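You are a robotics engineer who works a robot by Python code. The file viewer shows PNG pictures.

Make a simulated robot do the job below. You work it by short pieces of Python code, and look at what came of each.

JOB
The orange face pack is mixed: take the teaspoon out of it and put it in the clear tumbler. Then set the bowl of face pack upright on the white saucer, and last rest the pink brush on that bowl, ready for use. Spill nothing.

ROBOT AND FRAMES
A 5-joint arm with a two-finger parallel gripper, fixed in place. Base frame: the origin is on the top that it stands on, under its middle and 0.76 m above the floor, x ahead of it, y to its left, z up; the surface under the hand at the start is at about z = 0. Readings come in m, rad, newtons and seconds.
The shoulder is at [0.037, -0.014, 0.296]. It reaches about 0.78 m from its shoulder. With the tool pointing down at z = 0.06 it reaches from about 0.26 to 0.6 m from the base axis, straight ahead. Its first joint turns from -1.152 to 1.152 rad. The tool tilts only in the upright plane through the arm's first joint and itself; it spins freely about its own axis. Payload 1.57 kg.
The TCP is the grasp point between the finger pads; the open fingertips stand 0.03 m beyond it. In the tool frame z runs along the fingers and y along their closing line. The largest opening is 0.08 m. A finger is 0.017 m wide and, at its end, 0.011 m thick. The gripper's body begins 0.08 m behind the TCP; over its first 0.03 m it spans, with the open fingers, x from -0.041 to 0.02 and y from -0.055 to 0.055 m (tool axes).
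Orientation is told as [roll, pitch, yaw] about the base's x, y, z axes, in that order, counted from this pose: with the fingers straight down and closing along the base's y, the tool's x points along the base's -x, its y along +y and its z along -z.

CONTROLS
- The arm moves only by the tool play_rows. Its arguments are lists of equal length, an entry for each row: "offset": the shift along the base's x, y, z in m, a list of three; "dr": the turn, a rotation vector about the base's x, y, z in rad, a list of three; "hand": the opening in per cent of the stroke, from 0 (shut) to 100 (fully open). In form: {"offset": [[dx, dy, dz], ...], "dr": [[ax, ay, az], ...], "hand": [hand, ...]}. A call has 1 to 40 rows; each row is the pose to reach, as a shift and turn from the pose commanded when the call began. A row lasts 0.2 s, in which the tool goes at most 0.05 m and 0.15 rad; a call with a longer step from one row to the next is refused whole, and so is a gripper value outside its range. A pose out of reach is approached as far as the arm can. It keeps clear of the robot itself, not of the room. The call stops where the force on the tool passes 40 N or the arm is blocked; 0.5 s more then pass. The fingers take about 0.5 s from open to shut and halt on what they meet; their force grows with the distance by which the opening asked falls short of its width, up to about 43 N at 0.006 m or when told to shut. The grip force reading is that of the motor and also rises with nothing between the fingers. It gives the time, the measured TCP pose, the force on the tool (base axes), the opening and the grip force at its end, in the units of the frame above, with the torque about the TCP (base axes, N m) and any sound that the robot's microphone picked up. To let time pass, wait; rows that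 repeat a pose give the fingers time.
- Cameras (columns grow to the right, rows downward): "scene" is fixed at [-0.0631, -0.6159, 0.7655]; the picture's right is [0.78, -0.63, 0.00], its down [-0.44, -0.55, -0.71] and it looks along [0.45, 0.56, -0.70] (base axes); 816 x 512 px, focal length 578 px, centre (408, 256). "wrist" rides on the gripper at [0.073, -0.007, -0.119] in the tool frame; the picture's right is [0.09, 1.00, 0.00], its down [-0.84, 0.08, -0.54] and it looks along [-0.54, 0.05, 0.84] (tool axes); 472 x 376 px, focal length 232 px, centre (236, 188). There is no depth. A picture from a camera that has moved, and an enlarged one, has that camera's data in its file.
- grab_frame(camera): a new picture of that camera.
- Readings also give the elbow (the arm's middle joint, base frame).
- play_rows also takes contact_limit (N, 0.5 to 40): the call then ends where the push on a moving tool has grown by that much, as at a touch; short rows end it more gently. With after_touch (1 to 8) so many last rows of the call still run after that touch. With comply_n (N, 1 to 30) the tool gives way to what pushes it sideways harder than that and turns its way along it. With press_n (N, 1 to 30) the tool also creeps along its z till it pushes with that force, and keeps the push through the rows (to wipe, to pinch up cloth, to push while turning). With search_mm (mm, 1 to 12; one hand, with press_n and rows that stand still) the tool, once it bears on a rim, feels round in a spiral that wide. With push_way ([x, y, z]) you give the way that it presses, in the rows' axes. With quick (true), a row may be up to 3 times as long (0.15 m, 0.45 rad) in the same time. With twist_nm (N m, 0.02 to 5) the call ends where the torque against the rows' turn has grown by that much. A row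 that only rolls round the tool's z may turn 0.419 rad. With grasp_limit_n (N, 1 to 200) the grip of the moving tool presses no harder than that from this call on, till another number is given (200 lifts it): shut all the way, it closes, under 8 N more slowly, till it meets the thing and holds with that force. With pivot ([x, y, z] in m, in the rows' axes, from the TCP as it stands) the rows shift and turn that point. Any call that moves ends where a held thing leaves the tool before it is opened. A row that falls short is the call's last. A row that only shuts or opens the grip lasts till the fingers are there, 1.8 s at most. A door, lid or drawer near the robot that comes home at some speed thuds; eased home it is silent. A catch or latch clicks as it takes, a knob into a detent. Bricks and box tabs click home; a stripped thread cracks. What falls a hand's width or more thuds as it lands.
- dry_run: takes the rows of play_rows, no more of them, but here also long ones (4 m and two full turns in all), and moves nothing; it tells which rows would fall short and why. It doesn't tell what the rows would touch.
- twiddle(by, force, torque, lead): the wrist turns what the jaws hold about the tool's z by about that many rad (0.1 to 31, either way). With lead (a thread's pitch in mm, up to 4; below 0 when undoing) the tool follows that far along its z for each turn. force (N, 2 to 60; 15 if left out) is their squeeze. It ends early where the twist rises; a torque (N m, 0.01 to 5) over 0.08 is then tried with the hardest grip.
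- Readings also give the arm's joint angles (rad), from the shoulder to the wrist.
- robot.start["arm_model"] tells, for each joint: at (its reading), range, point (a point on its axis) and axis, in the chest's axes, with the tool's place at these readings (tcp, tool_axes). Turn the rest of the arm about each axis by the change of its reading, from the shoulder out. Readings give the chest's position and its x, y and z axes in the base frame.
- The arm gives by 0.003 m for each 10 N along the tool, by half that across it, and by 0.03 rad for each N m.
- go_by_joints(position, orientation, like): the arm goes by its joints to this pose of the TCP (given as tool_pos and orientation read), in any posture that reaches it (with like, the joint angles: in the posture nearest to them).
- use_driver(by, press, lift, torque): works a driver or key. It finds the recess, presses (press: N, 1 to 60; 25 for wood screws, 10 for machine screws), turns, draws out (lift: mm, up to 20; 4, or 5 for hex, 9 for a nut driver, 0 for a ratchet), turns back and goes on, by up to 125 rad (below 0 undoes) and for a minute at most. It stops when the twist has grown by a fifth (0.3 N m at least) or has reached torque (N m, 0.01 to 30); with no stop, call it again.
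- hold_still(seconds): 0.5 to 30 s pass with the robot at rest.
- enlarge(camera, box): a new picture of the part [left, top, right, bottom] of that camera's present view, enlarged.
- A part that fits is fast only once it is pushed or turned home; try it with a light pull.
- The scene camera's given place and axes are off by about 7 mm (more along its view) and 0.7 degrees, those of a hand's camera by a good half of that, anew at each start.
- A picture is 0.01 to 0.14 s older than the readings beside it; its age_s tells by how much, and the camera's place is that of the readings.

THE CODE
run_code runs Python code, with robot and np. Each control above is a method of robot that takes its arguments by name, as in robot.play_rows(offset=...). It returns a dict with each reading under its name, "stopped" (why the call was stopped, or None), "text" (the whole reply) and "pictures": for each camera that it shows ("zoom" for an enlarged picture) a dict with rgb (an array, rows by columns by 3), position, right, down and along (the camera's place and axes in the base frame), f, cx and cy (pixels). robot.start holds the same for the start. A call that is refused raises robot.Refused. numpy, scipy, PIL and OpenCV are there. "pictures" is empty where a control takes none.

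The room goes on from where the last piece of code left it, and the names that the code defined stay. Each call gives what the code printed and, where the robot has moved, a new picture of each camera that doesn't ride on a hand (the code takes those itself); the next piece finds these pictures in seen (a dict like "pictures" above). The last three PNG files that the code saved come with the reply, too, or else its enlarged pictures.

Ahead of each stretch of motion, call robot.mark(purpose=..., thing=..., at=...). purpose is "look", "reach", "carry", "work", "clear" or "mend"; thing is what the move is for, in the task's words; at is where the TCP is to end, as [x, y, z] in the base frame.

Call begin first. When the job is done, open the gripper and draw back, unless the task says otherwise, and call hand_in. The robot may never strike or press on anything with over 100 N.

Request:
begin()

```text
The code runs in /workdir/runs/start0.
time_s: 0.0
tool_pos: [0.3073, -0.1186, 0.3387]
orientation: [0.001, -0.001, -0.002]
force: [-0.6, 0.6, -0.5]
moment: [-0.04, 0.05, 0.01]
opening: 0.0801
grip_force: 0.1
joint angles: [0.37, -0.15, 0.0, 1.806, 0.0, 1.487, -0.37]
elbow: [0.0233, -0.009, 0.5541]
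chest position: [-0.001, 0.0, 0.2972]
chest axes: [[1.0, 0.0, 0.0], [0.0, 1.0, 0.0], [0.0, 0.0, 1.0]]
at 0 s; pictures: scene
```

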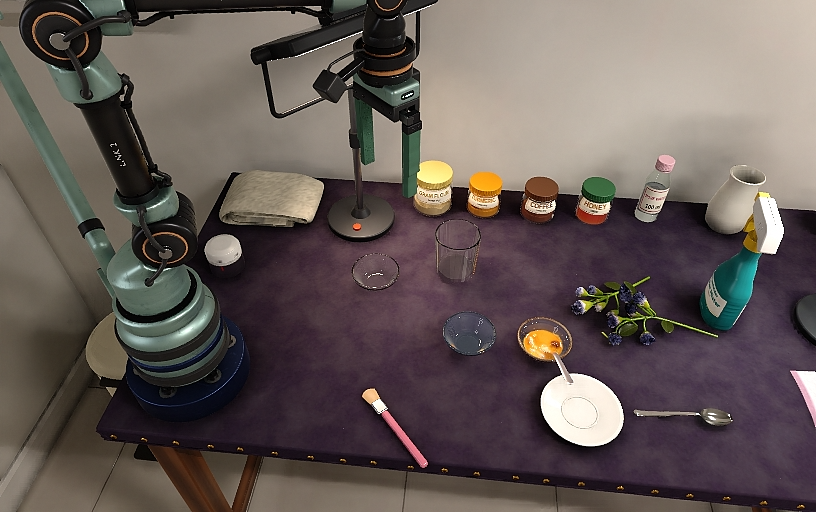

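```python
from PIL import Image
import json
print(robot.start.keys())
print(robot.start['arm_model'])
p=robot.start['pictures']['scene']
print({k:v for k,v in p.items() if k!='rgb'})
def sv(p,n): Image.fromarray(np.asarray(p['rgb']).astype(np.uint8)).save(n)
z1=robot.enlarge(camera='scene',box=[500,300,640,455])['pictures']['zoom']; sv(z1,'z1.png')
print({k:v for k,v in z1.items() if k!='rgb'}, z1['rgb'].shape)
z2=robot.enlarge(camera='scene',box=[340,370,460,480])['pictures']['zoom']; sv(z2,'z2.png')
w0=robot.grab_frame(camera='wrist')['pictures']['wrist']; 
Image.fromarray(w0['rgb']).resize((944,752),Image.LANCZOS).save('w0.png')
print({k:v for k,v in w0.items() if k!='rgb'})
```

```text
dict_keys(['stopped', 'text', 'time_s', 'tool_pos', 'orientation', 'force', 'moment', 'opening', 'grip_force', 'joint angles', 'elbow', 'chest position', 'chest axes', 'pictures', 'arm_model'])
{'at': [0.36931, -0.15062, 0.0, 1.80607, -0.00017, 1.48632, -0.36931], 'range': [[-1.11701, 1.11701], [-1.46608, 2.05949], [0.0, 0.0], [0.03491, 2.56563], [0.0, 0.0], [-1.8675, 2.16421], [-3.00197, 3.00197]], 'point': [[0.0, 0.0, -0.106], [0.0373, -0.0144, 0.0], [0.0265, -0.0103, 0.0764], [0.0232, -0.009, 0.2583], [0.115, -0.0445, 0.2739], [0.3061, -0.1185, 0.2565], [0.3061, -0.1185, 0.1965]], 'axis': [[0.0, 0.0, -1.0], [0.3609, 0.9326, 0.0], [0.0, 0.0, 0.0], [0.3609, 0.9326, 0.0], [0.0, 0.0, 0.0], [0.3609, 0.9326, 0.0], [-0.0001, 0.0, -1.0]], 'slides': [False, False, False, False, False, False, False], 'tcp': [0.3061, -0.1185, 0.0415], 'tool_axes': [[-1.0, 0.0, 0.0001], [0.0, 1.0, 0.0], [-0.0001, 0.0, -1.0]]}
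{'position': array([-0.0631, -0.6159,  0.7655]), 'right': array([ 0.7797, -0.6262,  0.    ]), 'down': array([-0.4389, -0.5464, -0.7133]), 'along': array([ 0.4467,  0.5562, -0.7008]), 'f': 577.8, 'cx': 408.0, 'cy': 256.0, 'age_s': 0.041}
{'position': array([-0.0631, -0.6159,  0.7655]), 'right': array([ 0.7797, -0.6262,  0.    ]), 'down': array([-0.4389, -0.5464, -0.7133]), 'along': array([ 0.4467,  0.5562, -0.7008]), 'f': 1908.5, 'cx': -127.1, 'cy': -145.3, 'age_s': 0.041} (512, 816, 3)
{'position': array([ 0.2329, -0.1247,  0.4573]), 'right': array([-9.050e-02,  9.959e-01, -9.000e-04]), 'down': array([0.8369, 0.0764, 0.542 ]), 'along': array([ 0.5398,  0.0483, -0.8404]), 'f': 232.3, 'cx': 236.0, 'cy': 188.0, 'age_s': 0.043}
at 0 s; pictures: z1.png, z2.png, w0.png
```

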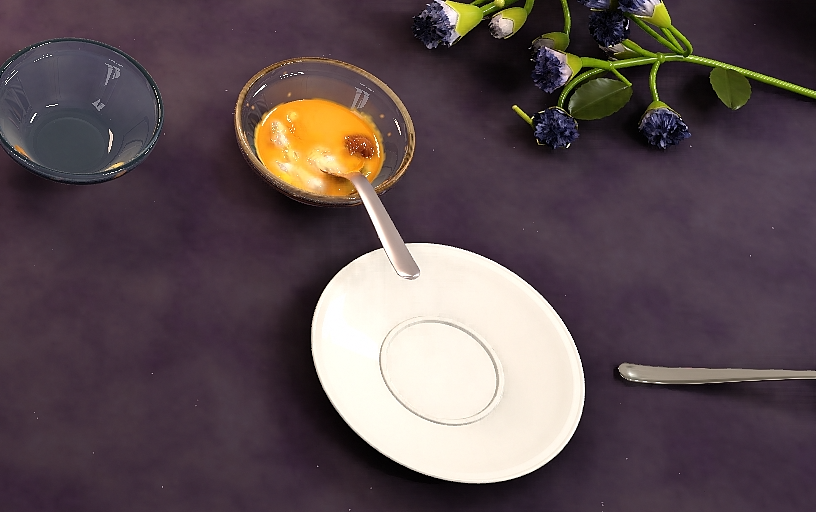

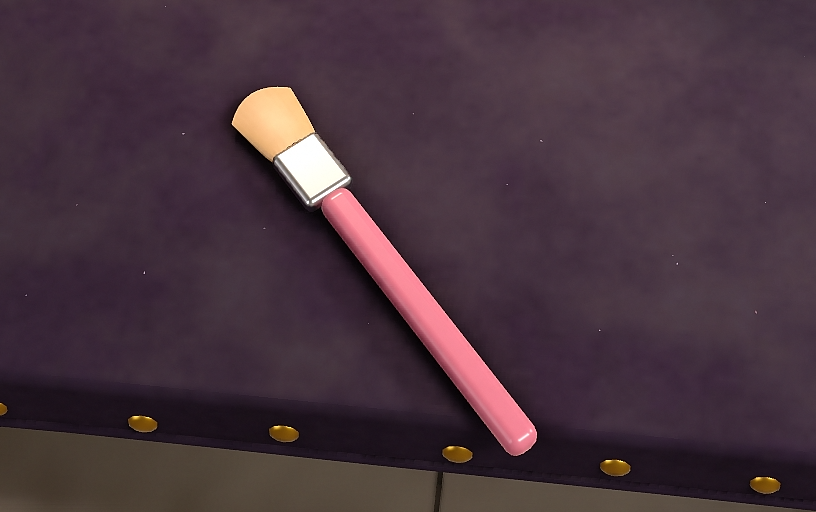

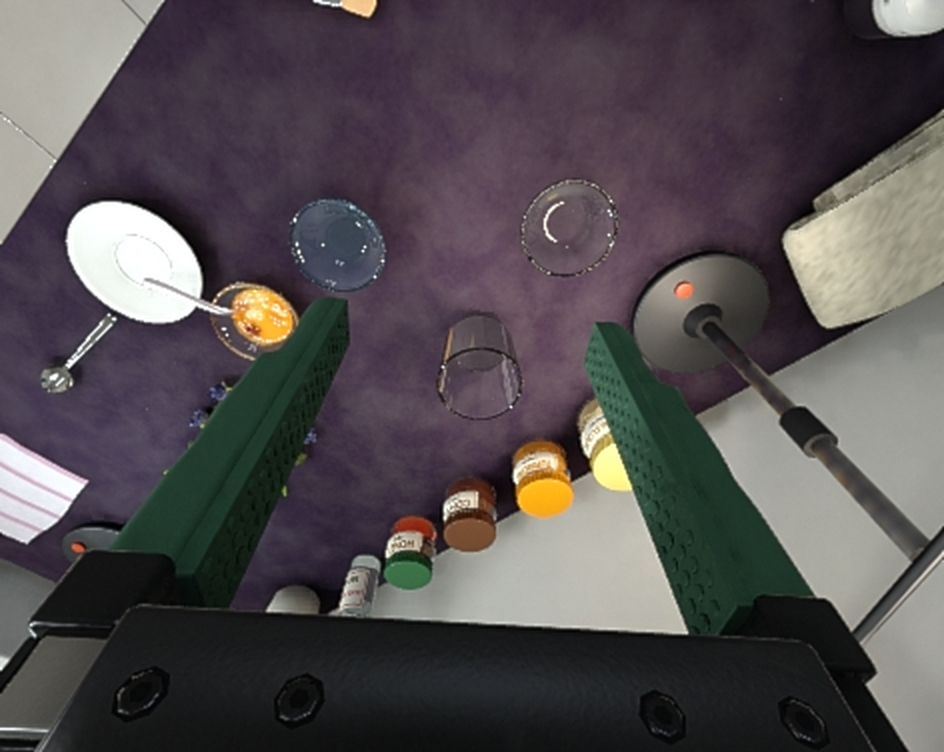

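```python
def ray(p,u,v):
    d=p['along']+p['right']*(u-p['cx'])/p['f']+p['down']*(v-p['cy'])/p['f']
    return np.array(p['position']),d/np.linalg.norm(d)
def onz(p,u,v,z=0):
    o,d=ray(p,u,v); return o+d*(z-o[2])/d[2]
def proj(p,X):
    X=np.asarray(X,float)-p['position']; 
    a=X@p['along']
    return np.stack([p['cx']+p['f']*(X@p['right'])/a,p['cy']+p['f']*(X@p['down'])/a],-1)
def tri(*obs):
    A=np.zeros((3,3));b=np.zeros(3);rs=[]
    for p,u,v in obs:
        o,d=ray(p,u,v);M=np.eye(3)-np.outer(d,d);A+=M;b+=M@o;rs.append((o,M))
    X=np.linalg.solve(A,b)
    return X,[round(float(np.linalg.norm(M@(X-o))),4) for o,M in rs]
def zoom(cam,box,n=None):
    z=robot.enlarge(camera=cam,box=box)['pictures']['zoom']
    if n: sv(z,n)
    return z
np.set_printoptions(precision=4,suppress=True)
s0=robot.start['pictures']['scene']
zb=zoom('scene',[480,305,616,390],'zb.png')
zt=zoom('scene',[390,208,526,293],'zt.png')
wb=zoom('wrist',[60,115,160,195])
Image.fromarray(wb['rgb']).resize((944,752),Image.LANCZOS).save('wb.png')
print(wb['rgb'].shape)
```

```text
(376, 472, 3)
at 0 s; pictures: zb.png, zt.png, wb.png
```

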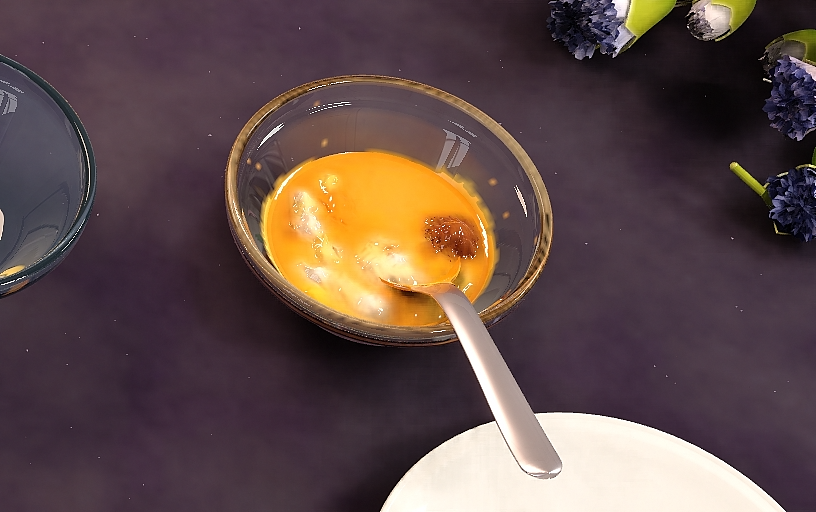

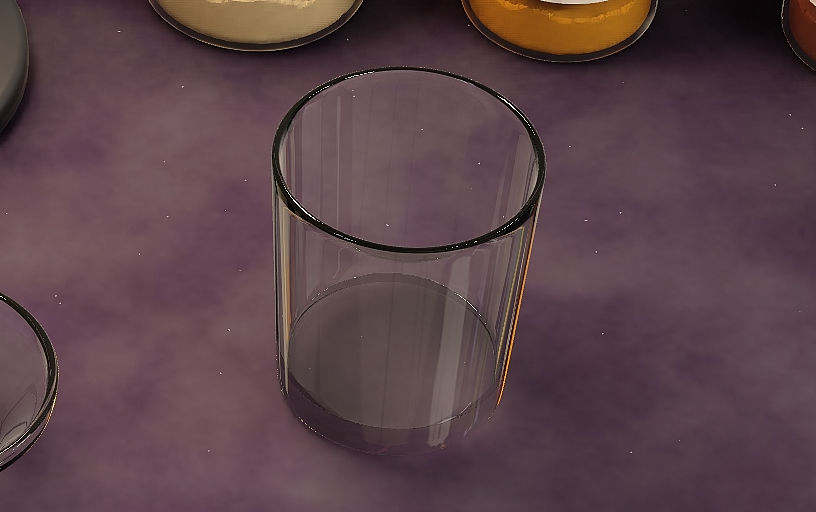

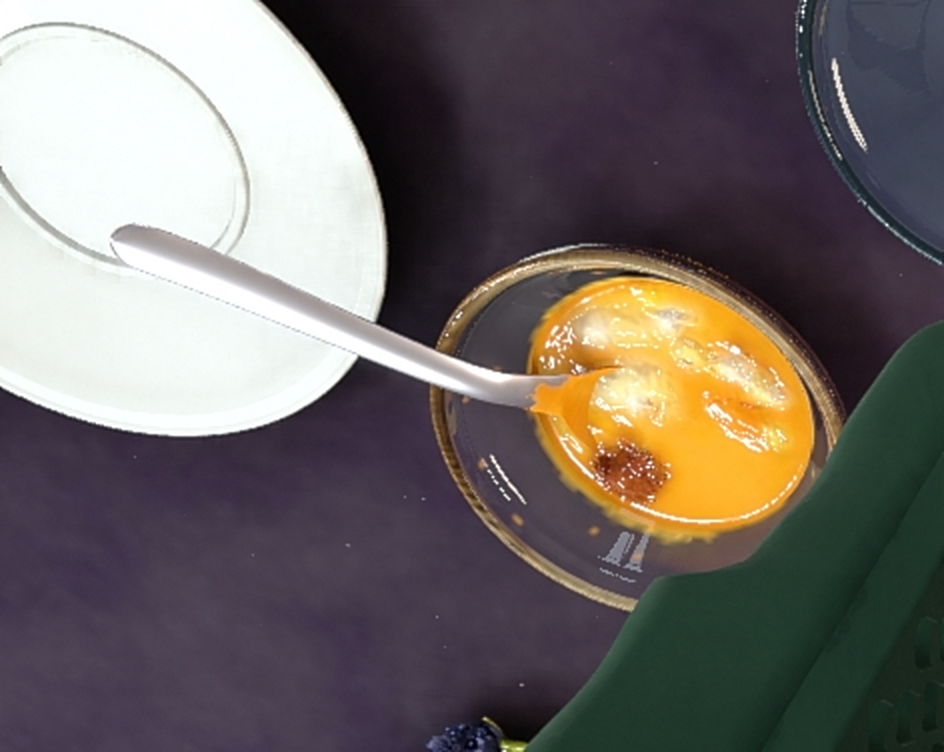

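```python
def zoomw(box,n=None):
    z=zoom('wrist',box)
    im=Image.fromarray(z['rgb']).resize((944,752),Image.LANCZOS)
    z2=dict(z); z2['rgb']=np.array(im); z2['f']=z['f']*2; z2['cx']=z['cx']*2; z2['cy']=z['cy']*2
    if n: im.save(n)
    return z2
wb=zoomw([60,115,160,195])
wt=zoomw([195,145,285,217],'wt.png')
ws=zoomw([22,92,122,172],'ws.png')
wl=zoomw([250,70,400,190],'wl.png')
print('tip',tri((zb,544,477),(wb,111,243)))
print('neck',tri((zb,445,290),(wb,530,393)))
print('brown',tri((zb,452,236),(wb,630,473)))
```

```text
tip (array([ 0.4096, -0.4036,  0.0596]), [0.0047, 0.0047])
neck (array([ 0.4487, -0.3434,  0.0347]), [0.0034, 0.0034])
brown (array([ 0.4704, -0.3296,  0.0257]), [0.004, 0.004])
at 0 s; pictures: wt.png, ws.png, wl.png
```

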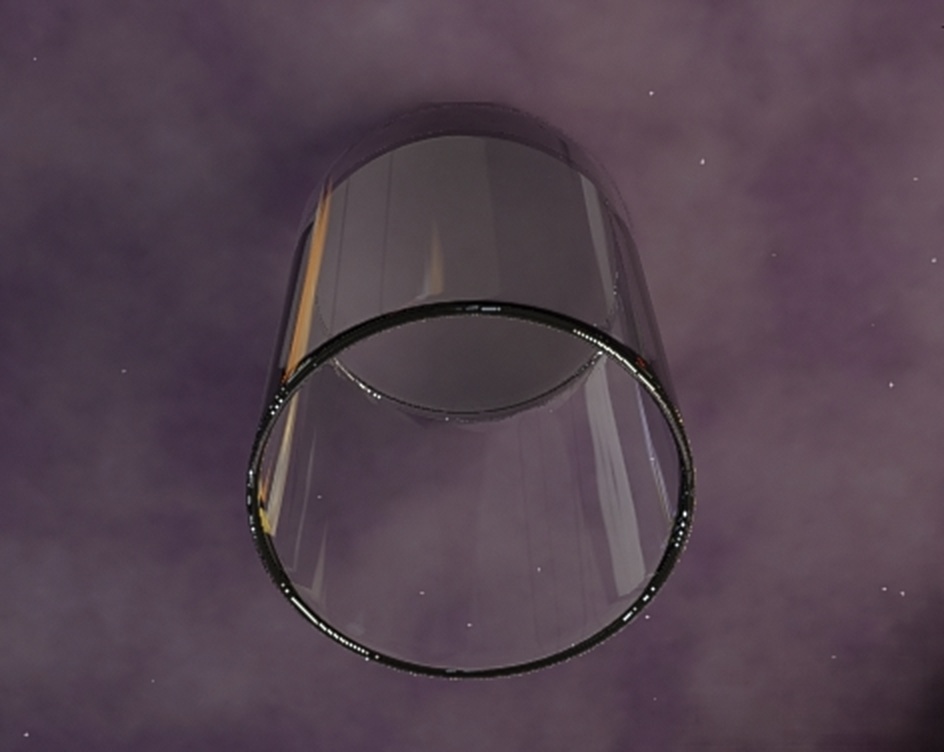

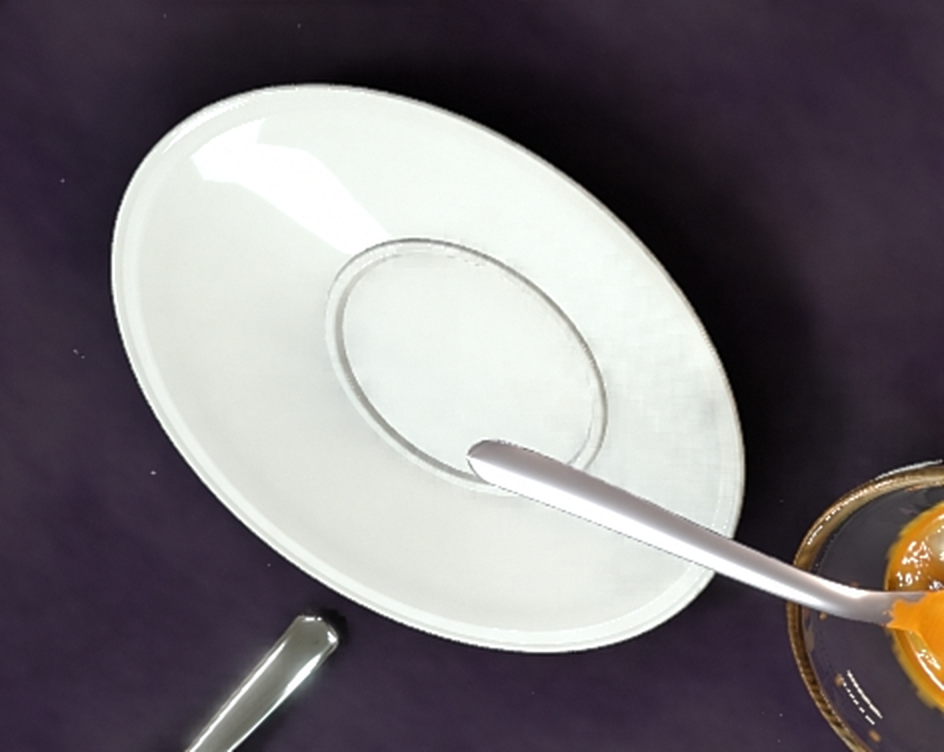

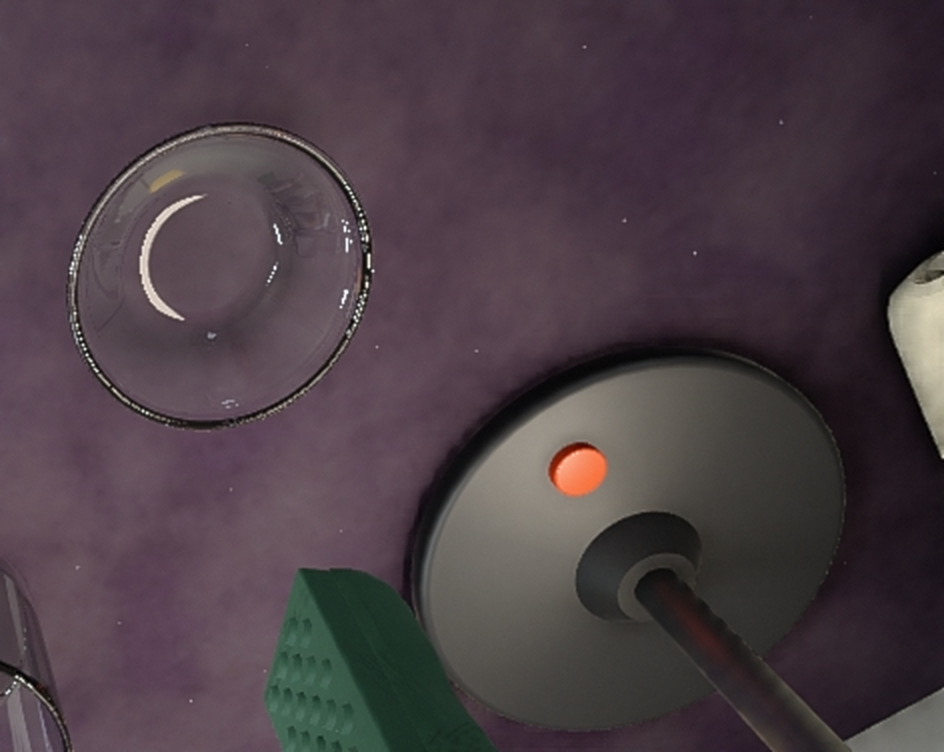

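```python
import cv2, time
from scipy import ndimage as ndi
def specks(cam,base,boxes):
    out=[];tiles=[]
    for b in boxes:
        z=zoom(cam,b); tiles.append(z)
        out+=specks_in(z,base)
    return np.array(out),tiles
def specks_in(z,base,thr=28):
    out=[]
    im=z['rgb'].astype(np.float32)
    g=im.mean(2)
    med=cv2.medianBlur(z['rgb'].astype(np.uint8),11).astype(np.float32)
    d=g-med.mean(2)
    purple=(med[...,0]>med[...,1]+5)&(med[...,2]>med[...,1]+5)&(med.mean(2)<130)
    lab,n=ndi.label(d>thr)
    for i,sl in enumerate(ndi.find_objects(lab)):
        m=lab[sl]==i+1
        if m.sum()>25: continue
        w=d[sl]*m
        yy,xx=np.mgrid[sl]
        v=(yy*w).sum()/w.sum();u=(xx*w).sum()/w.sum()
        iv,iu=int(round(v)),int(round(u))
        if iv<9 or iu<9 or iv>g.shape[0]-10 or iu>g.shape[1]-10: continue
        if purple[iv-8:iv+9,iu-8:iu+9].mean()<0.95: continue
        loc=np.abs(d[iv-8:iv+9,iu-8:iu+9]).copy(); loc[4:13,4:13]=0
        if loc.max()>20: continue
        out.append([base['cx']+(u+.5-z['cx'])*base['f']/z['f'],base['cy']+(v+.5-z['cy'])*base['f']/z['f'],w.sum()])
    return out
t=time.time()
Ss,St=specks('scene',s0,[[x,y,x+136,y+85] for x in range(200,690,120) for y in range(200,430,72)])
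Ws,Wt=specks('wrist',w0,[[x,y,x+80,y+64] for x in range(0,400,72) for y in range(0,230,56)])
print(len(Ss),len(Ws),time.time()-t)
PS=np.array([onz(s0,u,v) for u,v,_ in Ss]);PW=np.array([onz(w0,u,v) for u,v,_ in Ws])
im=np.full((1000,1000,3),255,np.uint8)
for P,c in((PS,(255,0,0)),(PW,(0,0,255))):
    for X in P: cv2.circle(im,(int((X[0])*1100),int((0.25-X[1])*1100)),2,c,-1)
Image.fromarray(im).save('sp.png')
```

```text
344 209 29.50142526626587
at 0 s; pictures: sp.png
```

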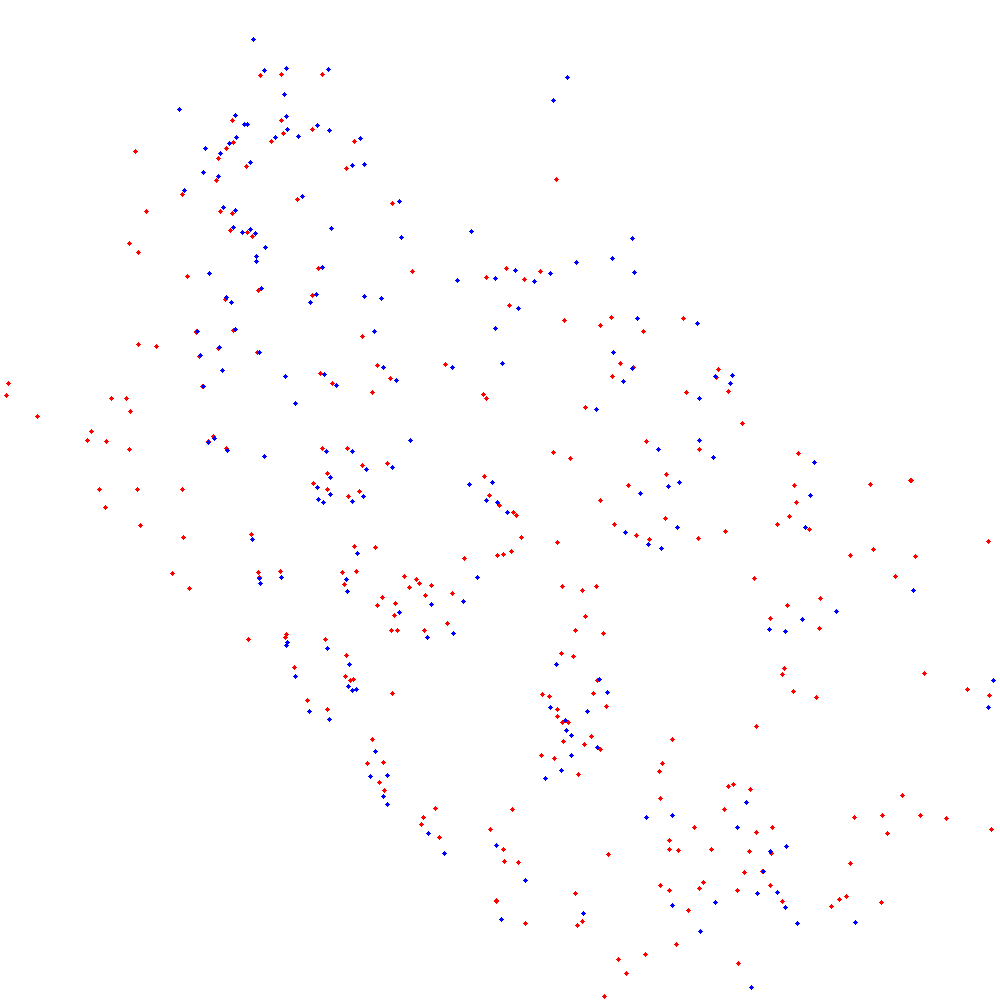

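```python
from scipy.spatial import cKDTree
from scipy.spatial.transform import Rotation as Rot
from scipy.optimize import least_squares
def dedupe(S,r=0.5):
    keep=[]
    for i in np.argsort(-S[:,2]):
        if all(np.hypot(*(S[i,:2]-S[j,:2]))>r for j in keep): keep.append(i)
    return S[keep]
Ss=dedupe(Ss);Ws=dedupe(Ws)
PS=np.array([onz(s0,u,v) for u,v,_ in Ss])[:,:2];PW=np.array([onz(w0,u,v) for u,v,_ in Ws])[:,:2]
c=np.array([0.17,-0.07]);Q=c+(PW-c)/1.028
tr=cKDTree(PS)
for thr in (0.005,0.004,0.003,0.002,0.0015):
    d,j=tr.query(Q);m=d<thr
    H,inl=cv2.findHomography(PW[m],PS[j[m]],cv2.RANSAC,0.001)
    Q=cv2.perspectiveTransform(PW[None],H)[0]
d,j=tr.query(Q);m=d<0.001
print(m.sum(),len(PW),np.sqrt((d[m]**2).mean()))
M0=(Ss[j[m],:2],Ws[m,:2])
zf=zoom('scene',[325,125,461,210],'zf.png')
wf1=zoomw([125,135,205,199],'wf1.png')
wf2=zoomw([270,145,350,209],'wf2.png')
```

```text
131 193 0.00014206471731168982
at 0 s; pictures: zf.png, wf1.png, wf2.png
```

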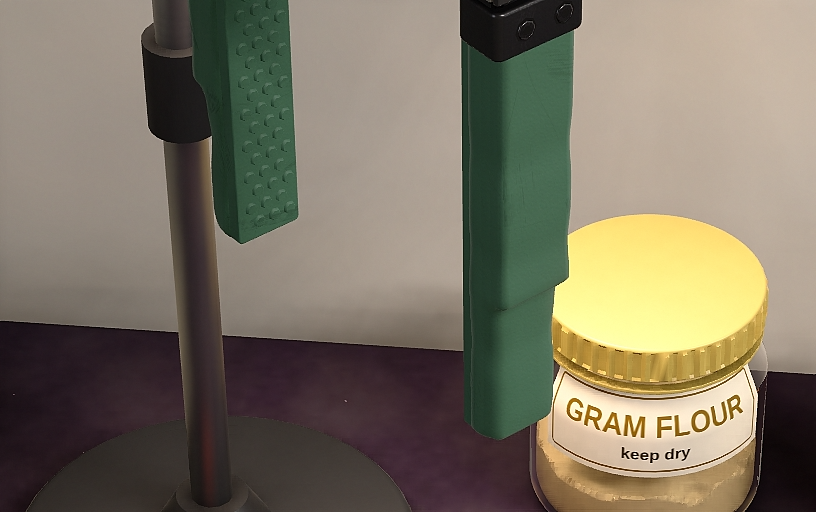

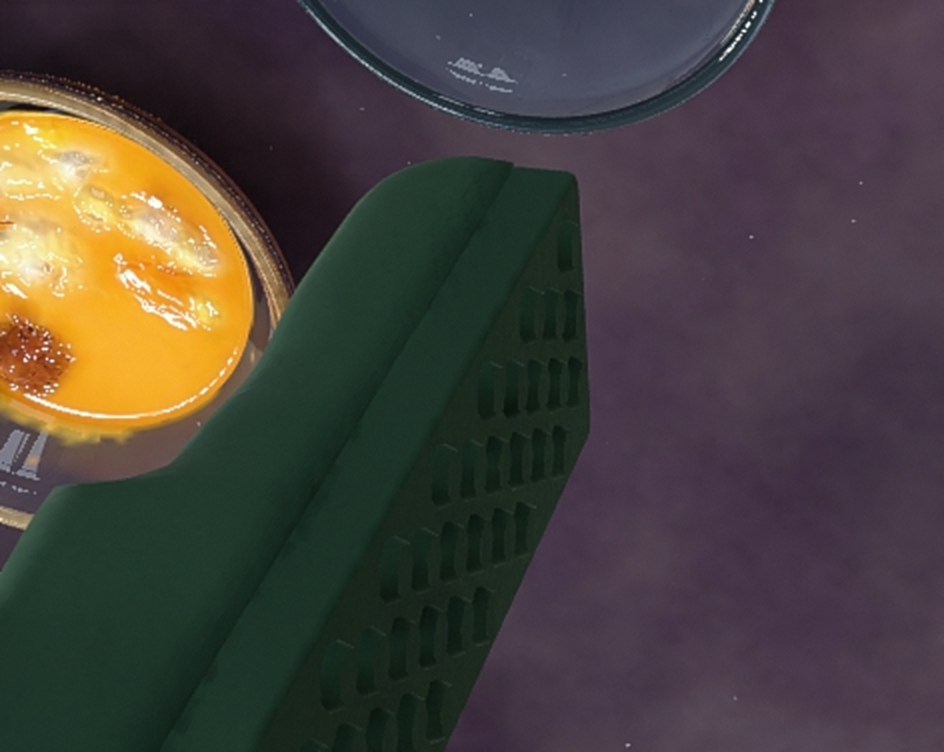

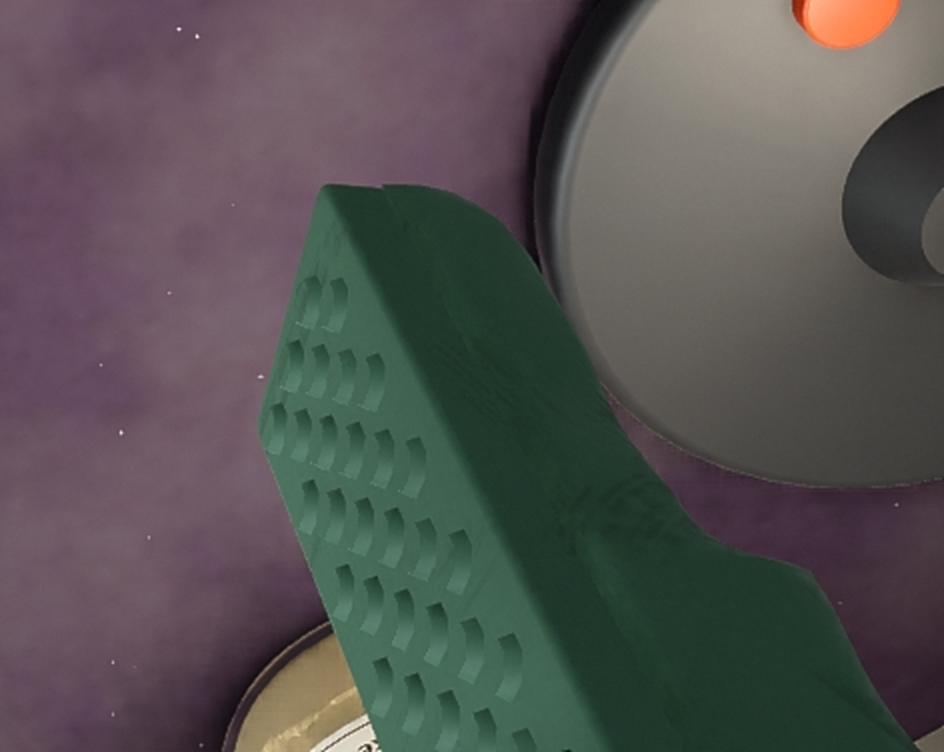

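```python
R0=np.diag([-1.,1,-1])
def Rtool(o): return Rot.from_euler('xyz',o).as_matrix()@R0
def tobase(z,base,u,v): return [base['cx']+(u-z['cx'])*base['f']/z['f'],base['cy']+(v-z['cy'])*base['f']/z['f']]
def corr(p,c):
    A=np.stack([p['right'],p['down'],p['along']],1)
    A2=A@Rot.from_rotvec(c[3:6]).as_matrix()
    q=dict(p);q['position']=p['position']+A@c[:3];q['right'],q['down'],q['along']=A2.T
    return q
def onzv(p,UV,z=0):
    d=p['along']+np.outer((UV[:,0]-p['cx'])/p['f'],p['right'])+np.outer((UV[:,1]-p['cy'])/p['f'],p['down'])
    return p['position']+d*((z-p['position'][2])/d[:,2])[:,None]
T0=np.array(robot.start['tool_pos']);Rt0=Rtool(robot.start['orientation'])
fw=np.array([tobase(wf1,w0,577,172),tobase(wf1,w0,591,432),tobase(wf2,w0,323,183),tobase(wf2,w0,258,430)])
fs=np.array([tobase(zf,s0,241,245),tobase(zf,s0,299,217)])
def res(x):
    S=corr(s0,x[:6]);W=corr(w0,x[6:12]);z0,tz,hw,ho=x[12:16]
    r=[((onzv(S,M0[0],z0)-onzv(W,M0[1],z0))[:,:2]/0.0003).ravel()]
    F=np.array([[1,-1,1],[-1,-1,1],[1,1,1],[-1,1,1]])*np.array([.0085+hw,.04+ho,.03+tz])
    F=T0+F@Rt0.T
    r.append(((proj(W,F)-fw)/0.7).ravel());r.append(((proj(S,F[2:])-fs)/0.7).ravel())
    r.append(x/np.array([.005,.005,.008,.01,.01,.01,.003,.003,.004,.006,.006,.006,.001,.002,.001,.001]))
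    return np.concatenate(r)
so=least_squares(res,np.zeros(16),loss='soft_l1');x=so.x
print(x);print(so.fun[-28:]);print(np.sqrt(np.diag(np.linalg.inv(so.jac.T@so.jac))))
cS,cW=x[:6],x[6:12]
S=lambda p:corr(p,cS)
W=lambda p:corr(p,cW)
print('tip',tri((S(zb),544,477),(W(wb),111,243)))
print('neck',tri((S(zb),445,290),(W(wb),530,393)))
print('brown',tri((S(zb),452,236),(W(wb),630,473)))
```

```text
[-0.0004 -0.0096 -0.0083 -0.008   0.0052  0.0038 -0.0003 -0.003   0.0081
  0.0011  0.0022 -0.0022  0.0002  0.0003 -0.0003  0.0008]
[ 0.0974 -0.0066  0.038   0.1049 -0.1523 -0.0811 -0.1667 -0.0295 -0.2048
 -0.2792 -0.1578 -0.0317 -0.0789 -1.9255 -1.0358 -0.8043  0.5162  0.381
 -0.1069 -1.0051  2.0227  0.1798  0.3694 -0.3618  0.1928  0.1262 -0.2544
  0.7672]
[0.0023 0.0009 0.0065 0.0004 0.0027 0.0026 0.0004 0.0011 0.0028 0.0005
 0.002  0.0031 0.001  0.0018 0.0003 0.0006]
tip (array([ 0.4159, -0.4051,  0.0504]), [0.0011, 0.0011])
neck (array([ 0.4551, -0.3445,  0.0256]), [0.0004, 0.0004])
brown (array([ 0.4771, -0.3306,  0.0163]), [0.0001, 0.0001])
at 0 s; pictures: none, as the robot has not moved
```

```python
def fitcirc(obs,x0,zfix=None):
    def r(x):
        z=x[2] if zfix is None else zfix
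        return np.concatenate([np.linalg.norm(onzv(p,np.array(uv,float),z)[:,:2]-x[:2],axis=1)-x[3] for p,uv in obs])
    so=least_squares(r,x0,x_scale=0.01)
    return so.x,float(np.sqrt((so.fun**2).mean()))
def circ(c,n=90):
    t=np.linspace(0,2*np.pi,n);return np.stack([c[0]+c[3]*np.cos(t),c[1]+c[3]*np.sin(t),c[2]+0*t],1)
def draw(p,lines,n,col=(0,255,0)):
    im=np.ascontiguousarray(p['rgb']).astype(np.uint8).copy()
    for L in lines:
        uv=proj(p,np.array(L))
        cv2.polylines(im,[np.round(uv*8).astype(np.int32)],False,col,1,cv2.LINE_AA,3)
    Image.fromarray(im).save(n)
OB={
'bowl':[(zb,'S',[(226,180),(238,139),(270,102),(355,75),(430,85),(500,125),(540,176),(552,222),(540,272),(500,314),(420,337),(340,325),(280,291),(240,240)]),
        (wb,'W',[(430,400),(441,331),(480,283),(590,247),(455,482),(500,540),(570,590),(630,611)])],
'liq':[(zb,'S',[(266,220),(290,175),(360,152),(430,168),(480,210),(495,255),(478,295)]),(wb,'W',[(532,365),(560,303),(630,277),(720,296),(790,360),(813,430),(780,505),(710,530),(620,505),(555,440)])],
'saucer':[(z1,'S',[(311,335),(325,287),(365,253),(420,243),(500,264),(560,321),(585,395),(566,449),(485,484),(400,464),(335,406)]),
          (ws,'W',[(111,270),(135,175),(200,109),(310,83),(450,111),(600,203),(700,330),(745,470),(715,575),(640,637),(545,653),(400,625),(250,536),(150,410)])],
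'well':[(z1,'S',[(380,357),(393,328),(427,318),(470,331),(497,362),(501,385),(489,413),(452,425),(410,412),(386,384)]),(ws,'W',[(334,320),(355,260),(420,238),(500,260),(570,320),(607,410),(590,458),(450,472),(380,420),(345,365)])],
'tum':[(zt,'S',[(272,155),(290,109),(340,76),(400,66),(470,80),(525,117),(547,168),(525,218),(470,247),(415,253),(350,241),(295,207)]),(wt,'W',[(246,490),(268,410),(330,339),(400,308),(475,300),(570,318),(650,371),(695,485),(670,580),(600,647),(470,680),(350,655),(280,590)])],
'tumb':[(zt,'S',[(288,345),(310,300),(385,273),(450,290),(490,335),(480,402),(410,429),(330,410)]),(wt,'W',[(335,187),(400,146),(470,135),(540,149),(598,185),(618,280),(590,362),(470,412),(378,395)])],
}
def fitall():
    C={}
    for k,o in OB.items():
        C[k],e=fitcirc([((S if t=='S' else W)(p),uv) for p,t,uv in o],np.r_[onz(S(o[0][0]),*np.mean(o[0][2],0),0.03),0.04])
        print(k,C[k],round(e,5))
    return C
C=fitall()
draw(S(zb),[circ(C[k]) for k in ('bowl','liq','saucer')],'a.png')
draw(W(wb),[circ(C[k]) for k in ('bowl','liq','saucer','well')],'b.png')
for n,uv in dict(end=(524,448),h0=(333,196),f0=(294,146),tip=(257,92),tipl=(232,124),tipr=(291,87),fl=(309,209),fr=(352,180)).items(): print(n,onz(S(z2),*uv,0.006))
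zs=zoom('scene',[620,375,756,460],'zs.png')
```

```text
bowl [ 0.4602 -0.3189  0.0335  0.0431] 0.00035
liq [ 0.4607 -0.3189  0.0156  0.0302] 0.00055
saucer [ 0.4177 -0.4321  0.0165  0.0601] 0.00055
well [ 0.4174 -0.4315  0.0045  0.0268] 0.00037
tum [ 0.4735 -0.0954  0.092   0.0402] 0.00046
tumb [ 0.4726 -0.0959  0.0123  0.0328] 0.00075
end [ 0.1837 -0.3503  0.006 ]
h0 [ 0.1904 -0.248   0.006 ]
f0 [ 0.1915 -0.2256  0.006 ]
tip [ 0.1942 -0.2018  0.006 ]
tipl [ 0.1807 -0.2064  0.006 ]
tipr [ 0.204  -0.2074  0.006 ]
fl [ 0.1816 -0.2468  0.006 ]
fr [ 0.1986 -0.2473  0.006 ]
at 0 s; pictures: a.png, b.png, zs.png
```

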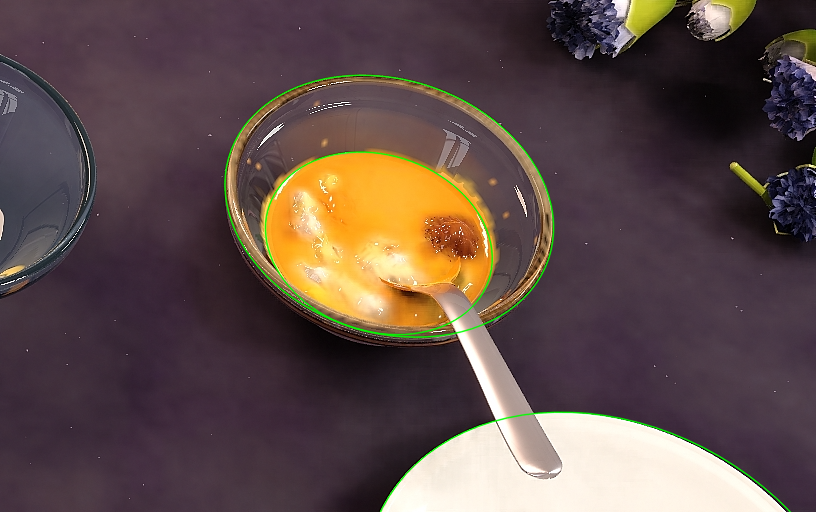

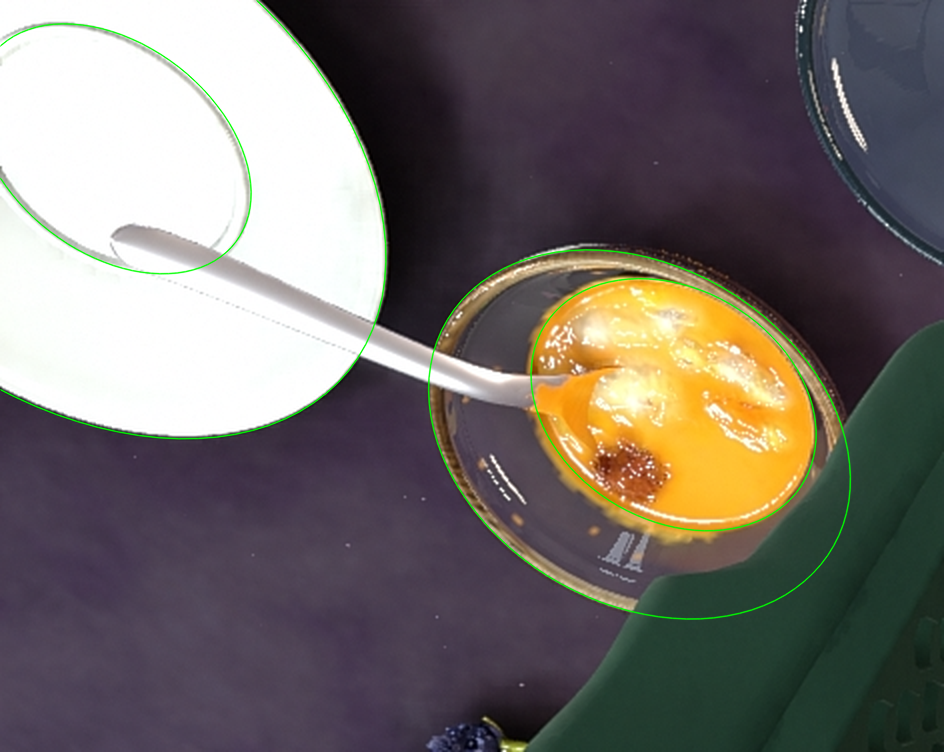

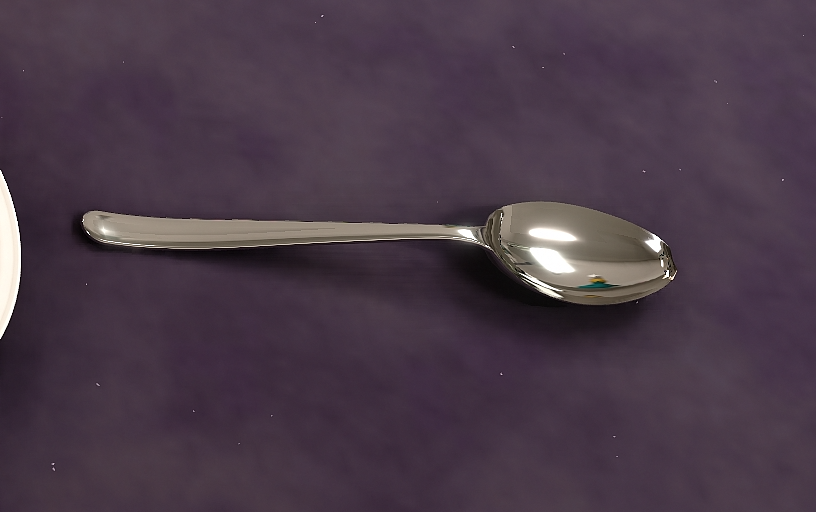

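```python
za=zoom('scene',[220,0,480,163],'a.png')
zc=zoom('scene',[560,120,816,400],'b.png')
wsp=zoomw([70,130,145,190],'c.png')
for n,uv,z in [('lamp',(362,217),0.02),('lamp2',(835,320),0.02),('spray',(718,318),0.0),('blue',(469,332),0.034),('clear',(375,270),0.034),('flower',(580,306),0.015),('flower2',(614,339),0.01),('spoon2',(636,412),0.005)]:
    print(n,onz(S(s0),*uv,z))
```

```text
lamp [0.4152 0.1167 0.02  ]
lamp2 [ 0.876  -0.5943  0.02  ]
spray [ 0.7487 -0.4646  0.    ]
blue [ 0.375  -0.2336  0.034 ]
clear [ 0.3403 -0.0275  0.034 ]
flower [ 0.5731 -0.3035  0.015 ]
flower2 [ 0.5645 -0.3823  0.01  ]
spoon2 [ 0.4826 -0.4845  0.005 ]
at 0 s; pictures: a.png, b.png, c.png
```

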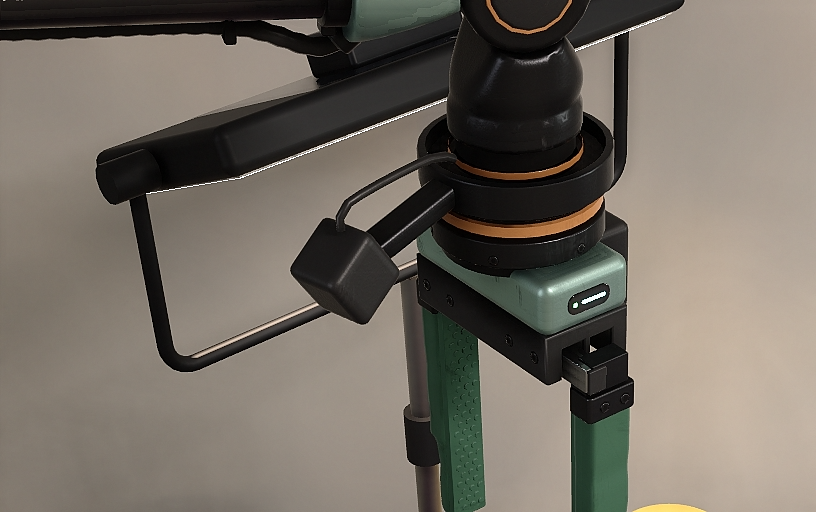

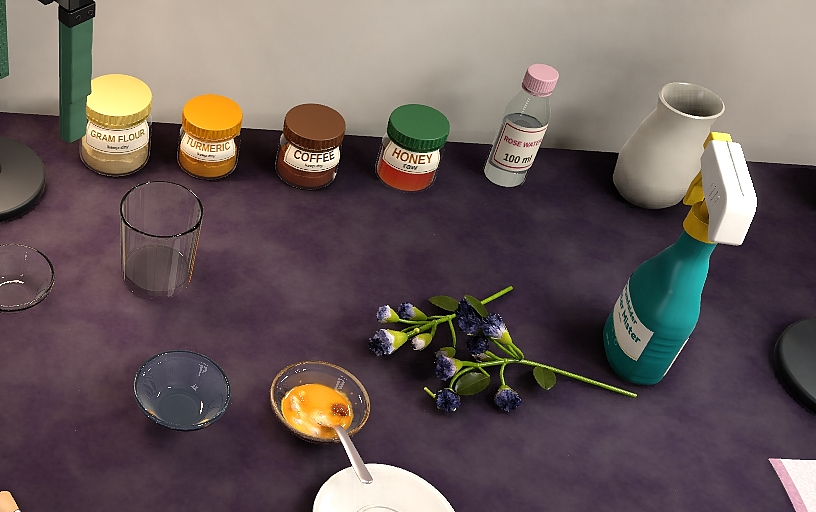

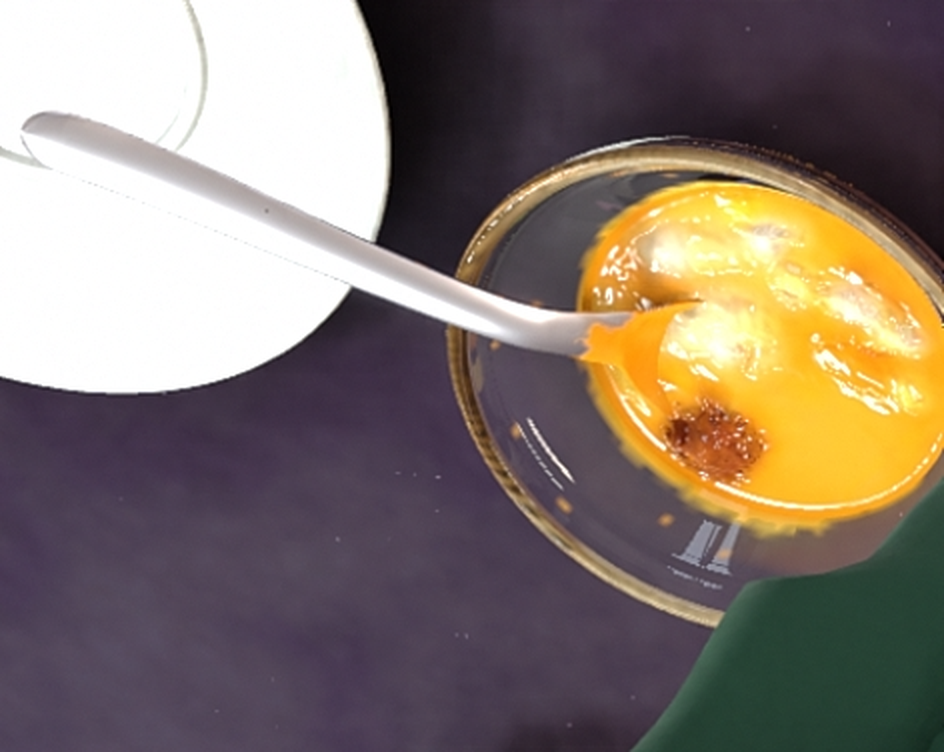

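```python
from scipy.interpolate import CubicSpline, PchipInterpolator
D=np.radians
def Rof(p,th,ps):
    ph=np.arctan2(p[1],p[0])
    return (Rot.from_euler('z',ph)*Rot.from_euler('y',-th)*Rot.from_euler('z',ps)).as_matrix()@R0
def tcp_for(X,loc,th,ps):
    p=np.array(X,float)
    for _ in range(30): p=np.array(X)-Rof(p,th,ps)@np.array(loc)
    return p
cmd=np.array([0.3061,-0.1185,0.338,0.0,0.36931,100.])   # x y z tilt spin hand
def rows_of(Q,c=None):
    c=cmd if c is None else c
    Rc=Rof(c[:3],c[3],c[4])
    return dict(offset=[(q[:3]-c[:3]).tolist() for q in Q],dr=[Rot.from_matrix(Rof(q[:3],q[3],q[4])@Rc.T).as_rotvec().tolist() for q in Q],hand=[float(np.clip(q[5],0,100)) for q in Q])
def retime(P,v=0.035,w=0.12,nmin=3,ramp=0.3):
    Rs=Rot.from_matrix([Rof(q[:3],q[3],q[4]) for q in P])
    ds=np.maximum(np.linalg.norm(np.diff(P[:,:3],axis=0),axis=1)/v,(Rs[1:]*Rs[:-1].inv()).magnitude()/w)+1e-9
    s=np.r_[0,np.cumsum(ds)]
    n=max(nmin,int(np.ceil(s[-1]/(1-ramp))))
    t=np.linspace(0,1,1001);vel=np.sin(np.pi/2*np.clip(np.minimum(t,1-t)/ramp,0,1))**2
    u=np.cumsum(vel);u/=u[-1]
    sq=np.interp(np.arange(1,n+1)/n,t,u)*s[-1]
    return np.stack([np.interp(sq,s,P[:,k]) for k in range(6)],1)
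def path(ctrl,c=None,**k):
    from scipy.interpolate import BSpline
    K=np.array([cmd if c is None else c]+list(ctrl),float);n=len(K);d=min(2,n-1)
    t=np.r_[[0]*d,np.linspace(0,1,n-d+1),[1]*d]
    return retime(BSpline(t,K,d)(np.linspace(0,1,300)),**k)
def meas(r):
    p=np.array(r['tool_pos']);R=Rtool(r['orientation']);ph=np.arctan2(p[1],p[0])
    M=Rot.from_euler('z',-ph).as_matrix()@R@R0
    th=np.arctan2(-M[0,2],M[2,2]);M2=Rot.from_euler('y',th).as_matrix()@M
    return np.r_[p,th,np.arctan2(M2[1,0],M2[0,0])]
def play(Q,**k):
    global cmd,last
    r=robot.play_rows(**rows_of(Q),**k);last=r
    print(r['text'])
    if r['stopped']: cmd=np.r_[meas(r),Q[-1][5]]
    else: cmd=np.array(Q[-1],float)
    print('rows',len(Q),'cmd',cmd,'meas-cmd',meas(r)-cmd[:5])
    return r
def dry(Q): print(robot.dry_run(**rows_of(np.array(Q,float)))['text'])
E=np.array([0.4159,-0.4051,0.0504])
print('bend',tri((S(zb),458,308),(W(wsp),520,327)))
hd=D(57);g=E+0.016*np.array([np.cos(hd),np.sin(hd),-0.2]);ps=hd-np.pi-np.arctan2(g[1],g[0]);print(g,np.degrees(ps))
dry([[g[0],g[1],0.125,0,ps,45],[g[0],g[1],0.068,0,ps,45]])
for th in (0,4,8):
    dry([[*tcp_for([0.4175,-0.432,0.08],[0,0,0.024],D(th),D(-40)),D(th),D(-40),45],[*tcp_for([0.4175,-0.432,0.044],[0,0,0.024],D(th),D(-40)),D(th),D(-40),45]])
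for z in (0.3,0.34,0.38,0.42,0.46): print(z,[onz(S(za),*uv,z)[:2] for uv in [(125,180),(180,365),(410,270),(620,190),(240,178),(685,8)]])
```

```text
bend (array([ 0.4518, -0.3516,  0.029 ]), [0.0003, 0.0003])
[ 0.4246 -0.3917  0.0472] -80.31031103184148
every row is in reach
every row is in reach
every row is in reach
every row is in reach
0.3 [array([0.3512, 0.3125]), array([0.2759, 0.1205]), array([0.4179, 0.1261]), array([0.5623, 0.1258]), array([0.4033, 0.2734]), array([0.762 , 0.2978])]
0.34 [array([0.3166, 0.2349]), array([0.2475, 0.0589]), array([0.3777, 0.0641]), array([0.51  , 0.0638]), array([0.3643, 0.1991]), array([0.693 , 0.2215])]
0.38 [array([0.282 , 0.1573]), array([ 0.2192, -0.0026]), array([0.3375, 0.0021]), array([0.4577, 0.0018]), array([0.3253, 0.1248]), array([0.624 , 0.1451])]
0.42 [array([0.2473, 0.0797]), array([ 0.1909, -0.0641]), array([ 0.2973, -0.0599]), array([ 0.4054, -0.0601]), array([0.2863, 0.0505]), array([0.555 , 0.0687])]
0.46 [array([0.2127, 0.0021]), array([ 0.1625, -0.1256]), array([ 0.257 , -0.1219]), array([ 0.3531, -0.1221]), array([ 0.2473, -0.0239]), array([ 0.486 , -0.0076])]
at 0 s; pictures: scene
```

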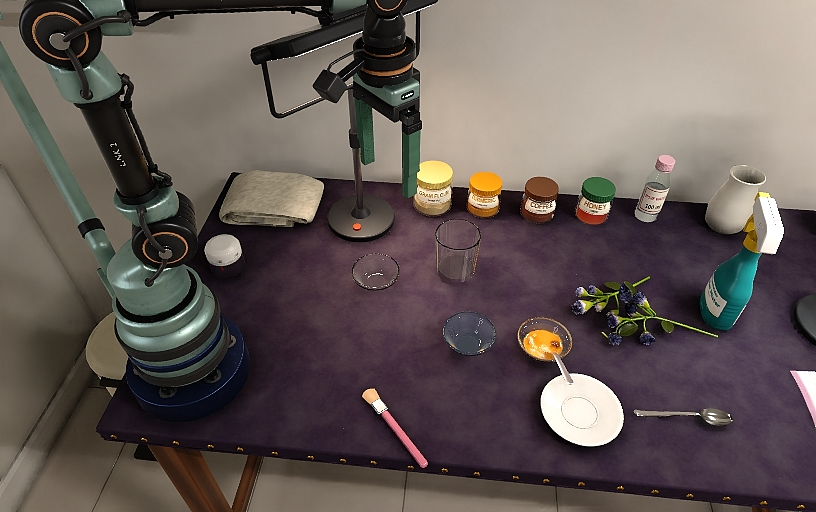

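```python
robot.mark(purpose='reach',thing='teaspoon',at=[g[0],g[1],0.069])
Q=path([[0.41,-0.36,0.22,0,ps*0.9,45],[g[0],g[1],0.115,0,ps,40]])
r=play(Q)
w1=robot.grab_frame(camera='wrist')['pictures']['wrist'];r1=r
Image.fromarray(w1['rgb']).resize((944,752),Image.LANCZOS).save('w1.png')
w1a=zoomw([170,70,300,174],'w1a.png')
w1b=zoomw([180,115,310,219],'w1b.png')
```

```text
time_s: 5.5
tool_pos: [0.424, -0.3917, 0.1154]
orientation: [-0.002, 0.0, -2.145]
force: [1.0, 0.2, -0.6]
moment: [0.0, 0.0, 0.02]
opening: 0.0338
grip_force: 0.1
joint angles: [0.745, 1.101, 0.0, 0.752, 0.0, 1.29, 1.4]
elbow: [0.2065, -0.1897, 0.3902]
joints allow a turn about the tool's z of: [1.571, -4.363]
chest position: [-0.001, 0.0, 0.2972]
chest axes: [[1.0, 0.0, 0.0], [0.0, 1.0, 0.0], [0.0, 0.0, 1.0]]
rows 26 cmd [ 0.4246 -0.3917  0.115   0.     -1.4017 40.    ] meas-cmd [-0.0006 -0.      0.0004 -0.002   0.0025]
at 6 s; pictures: scene, w1.png, w1a.png, w1b.png
```

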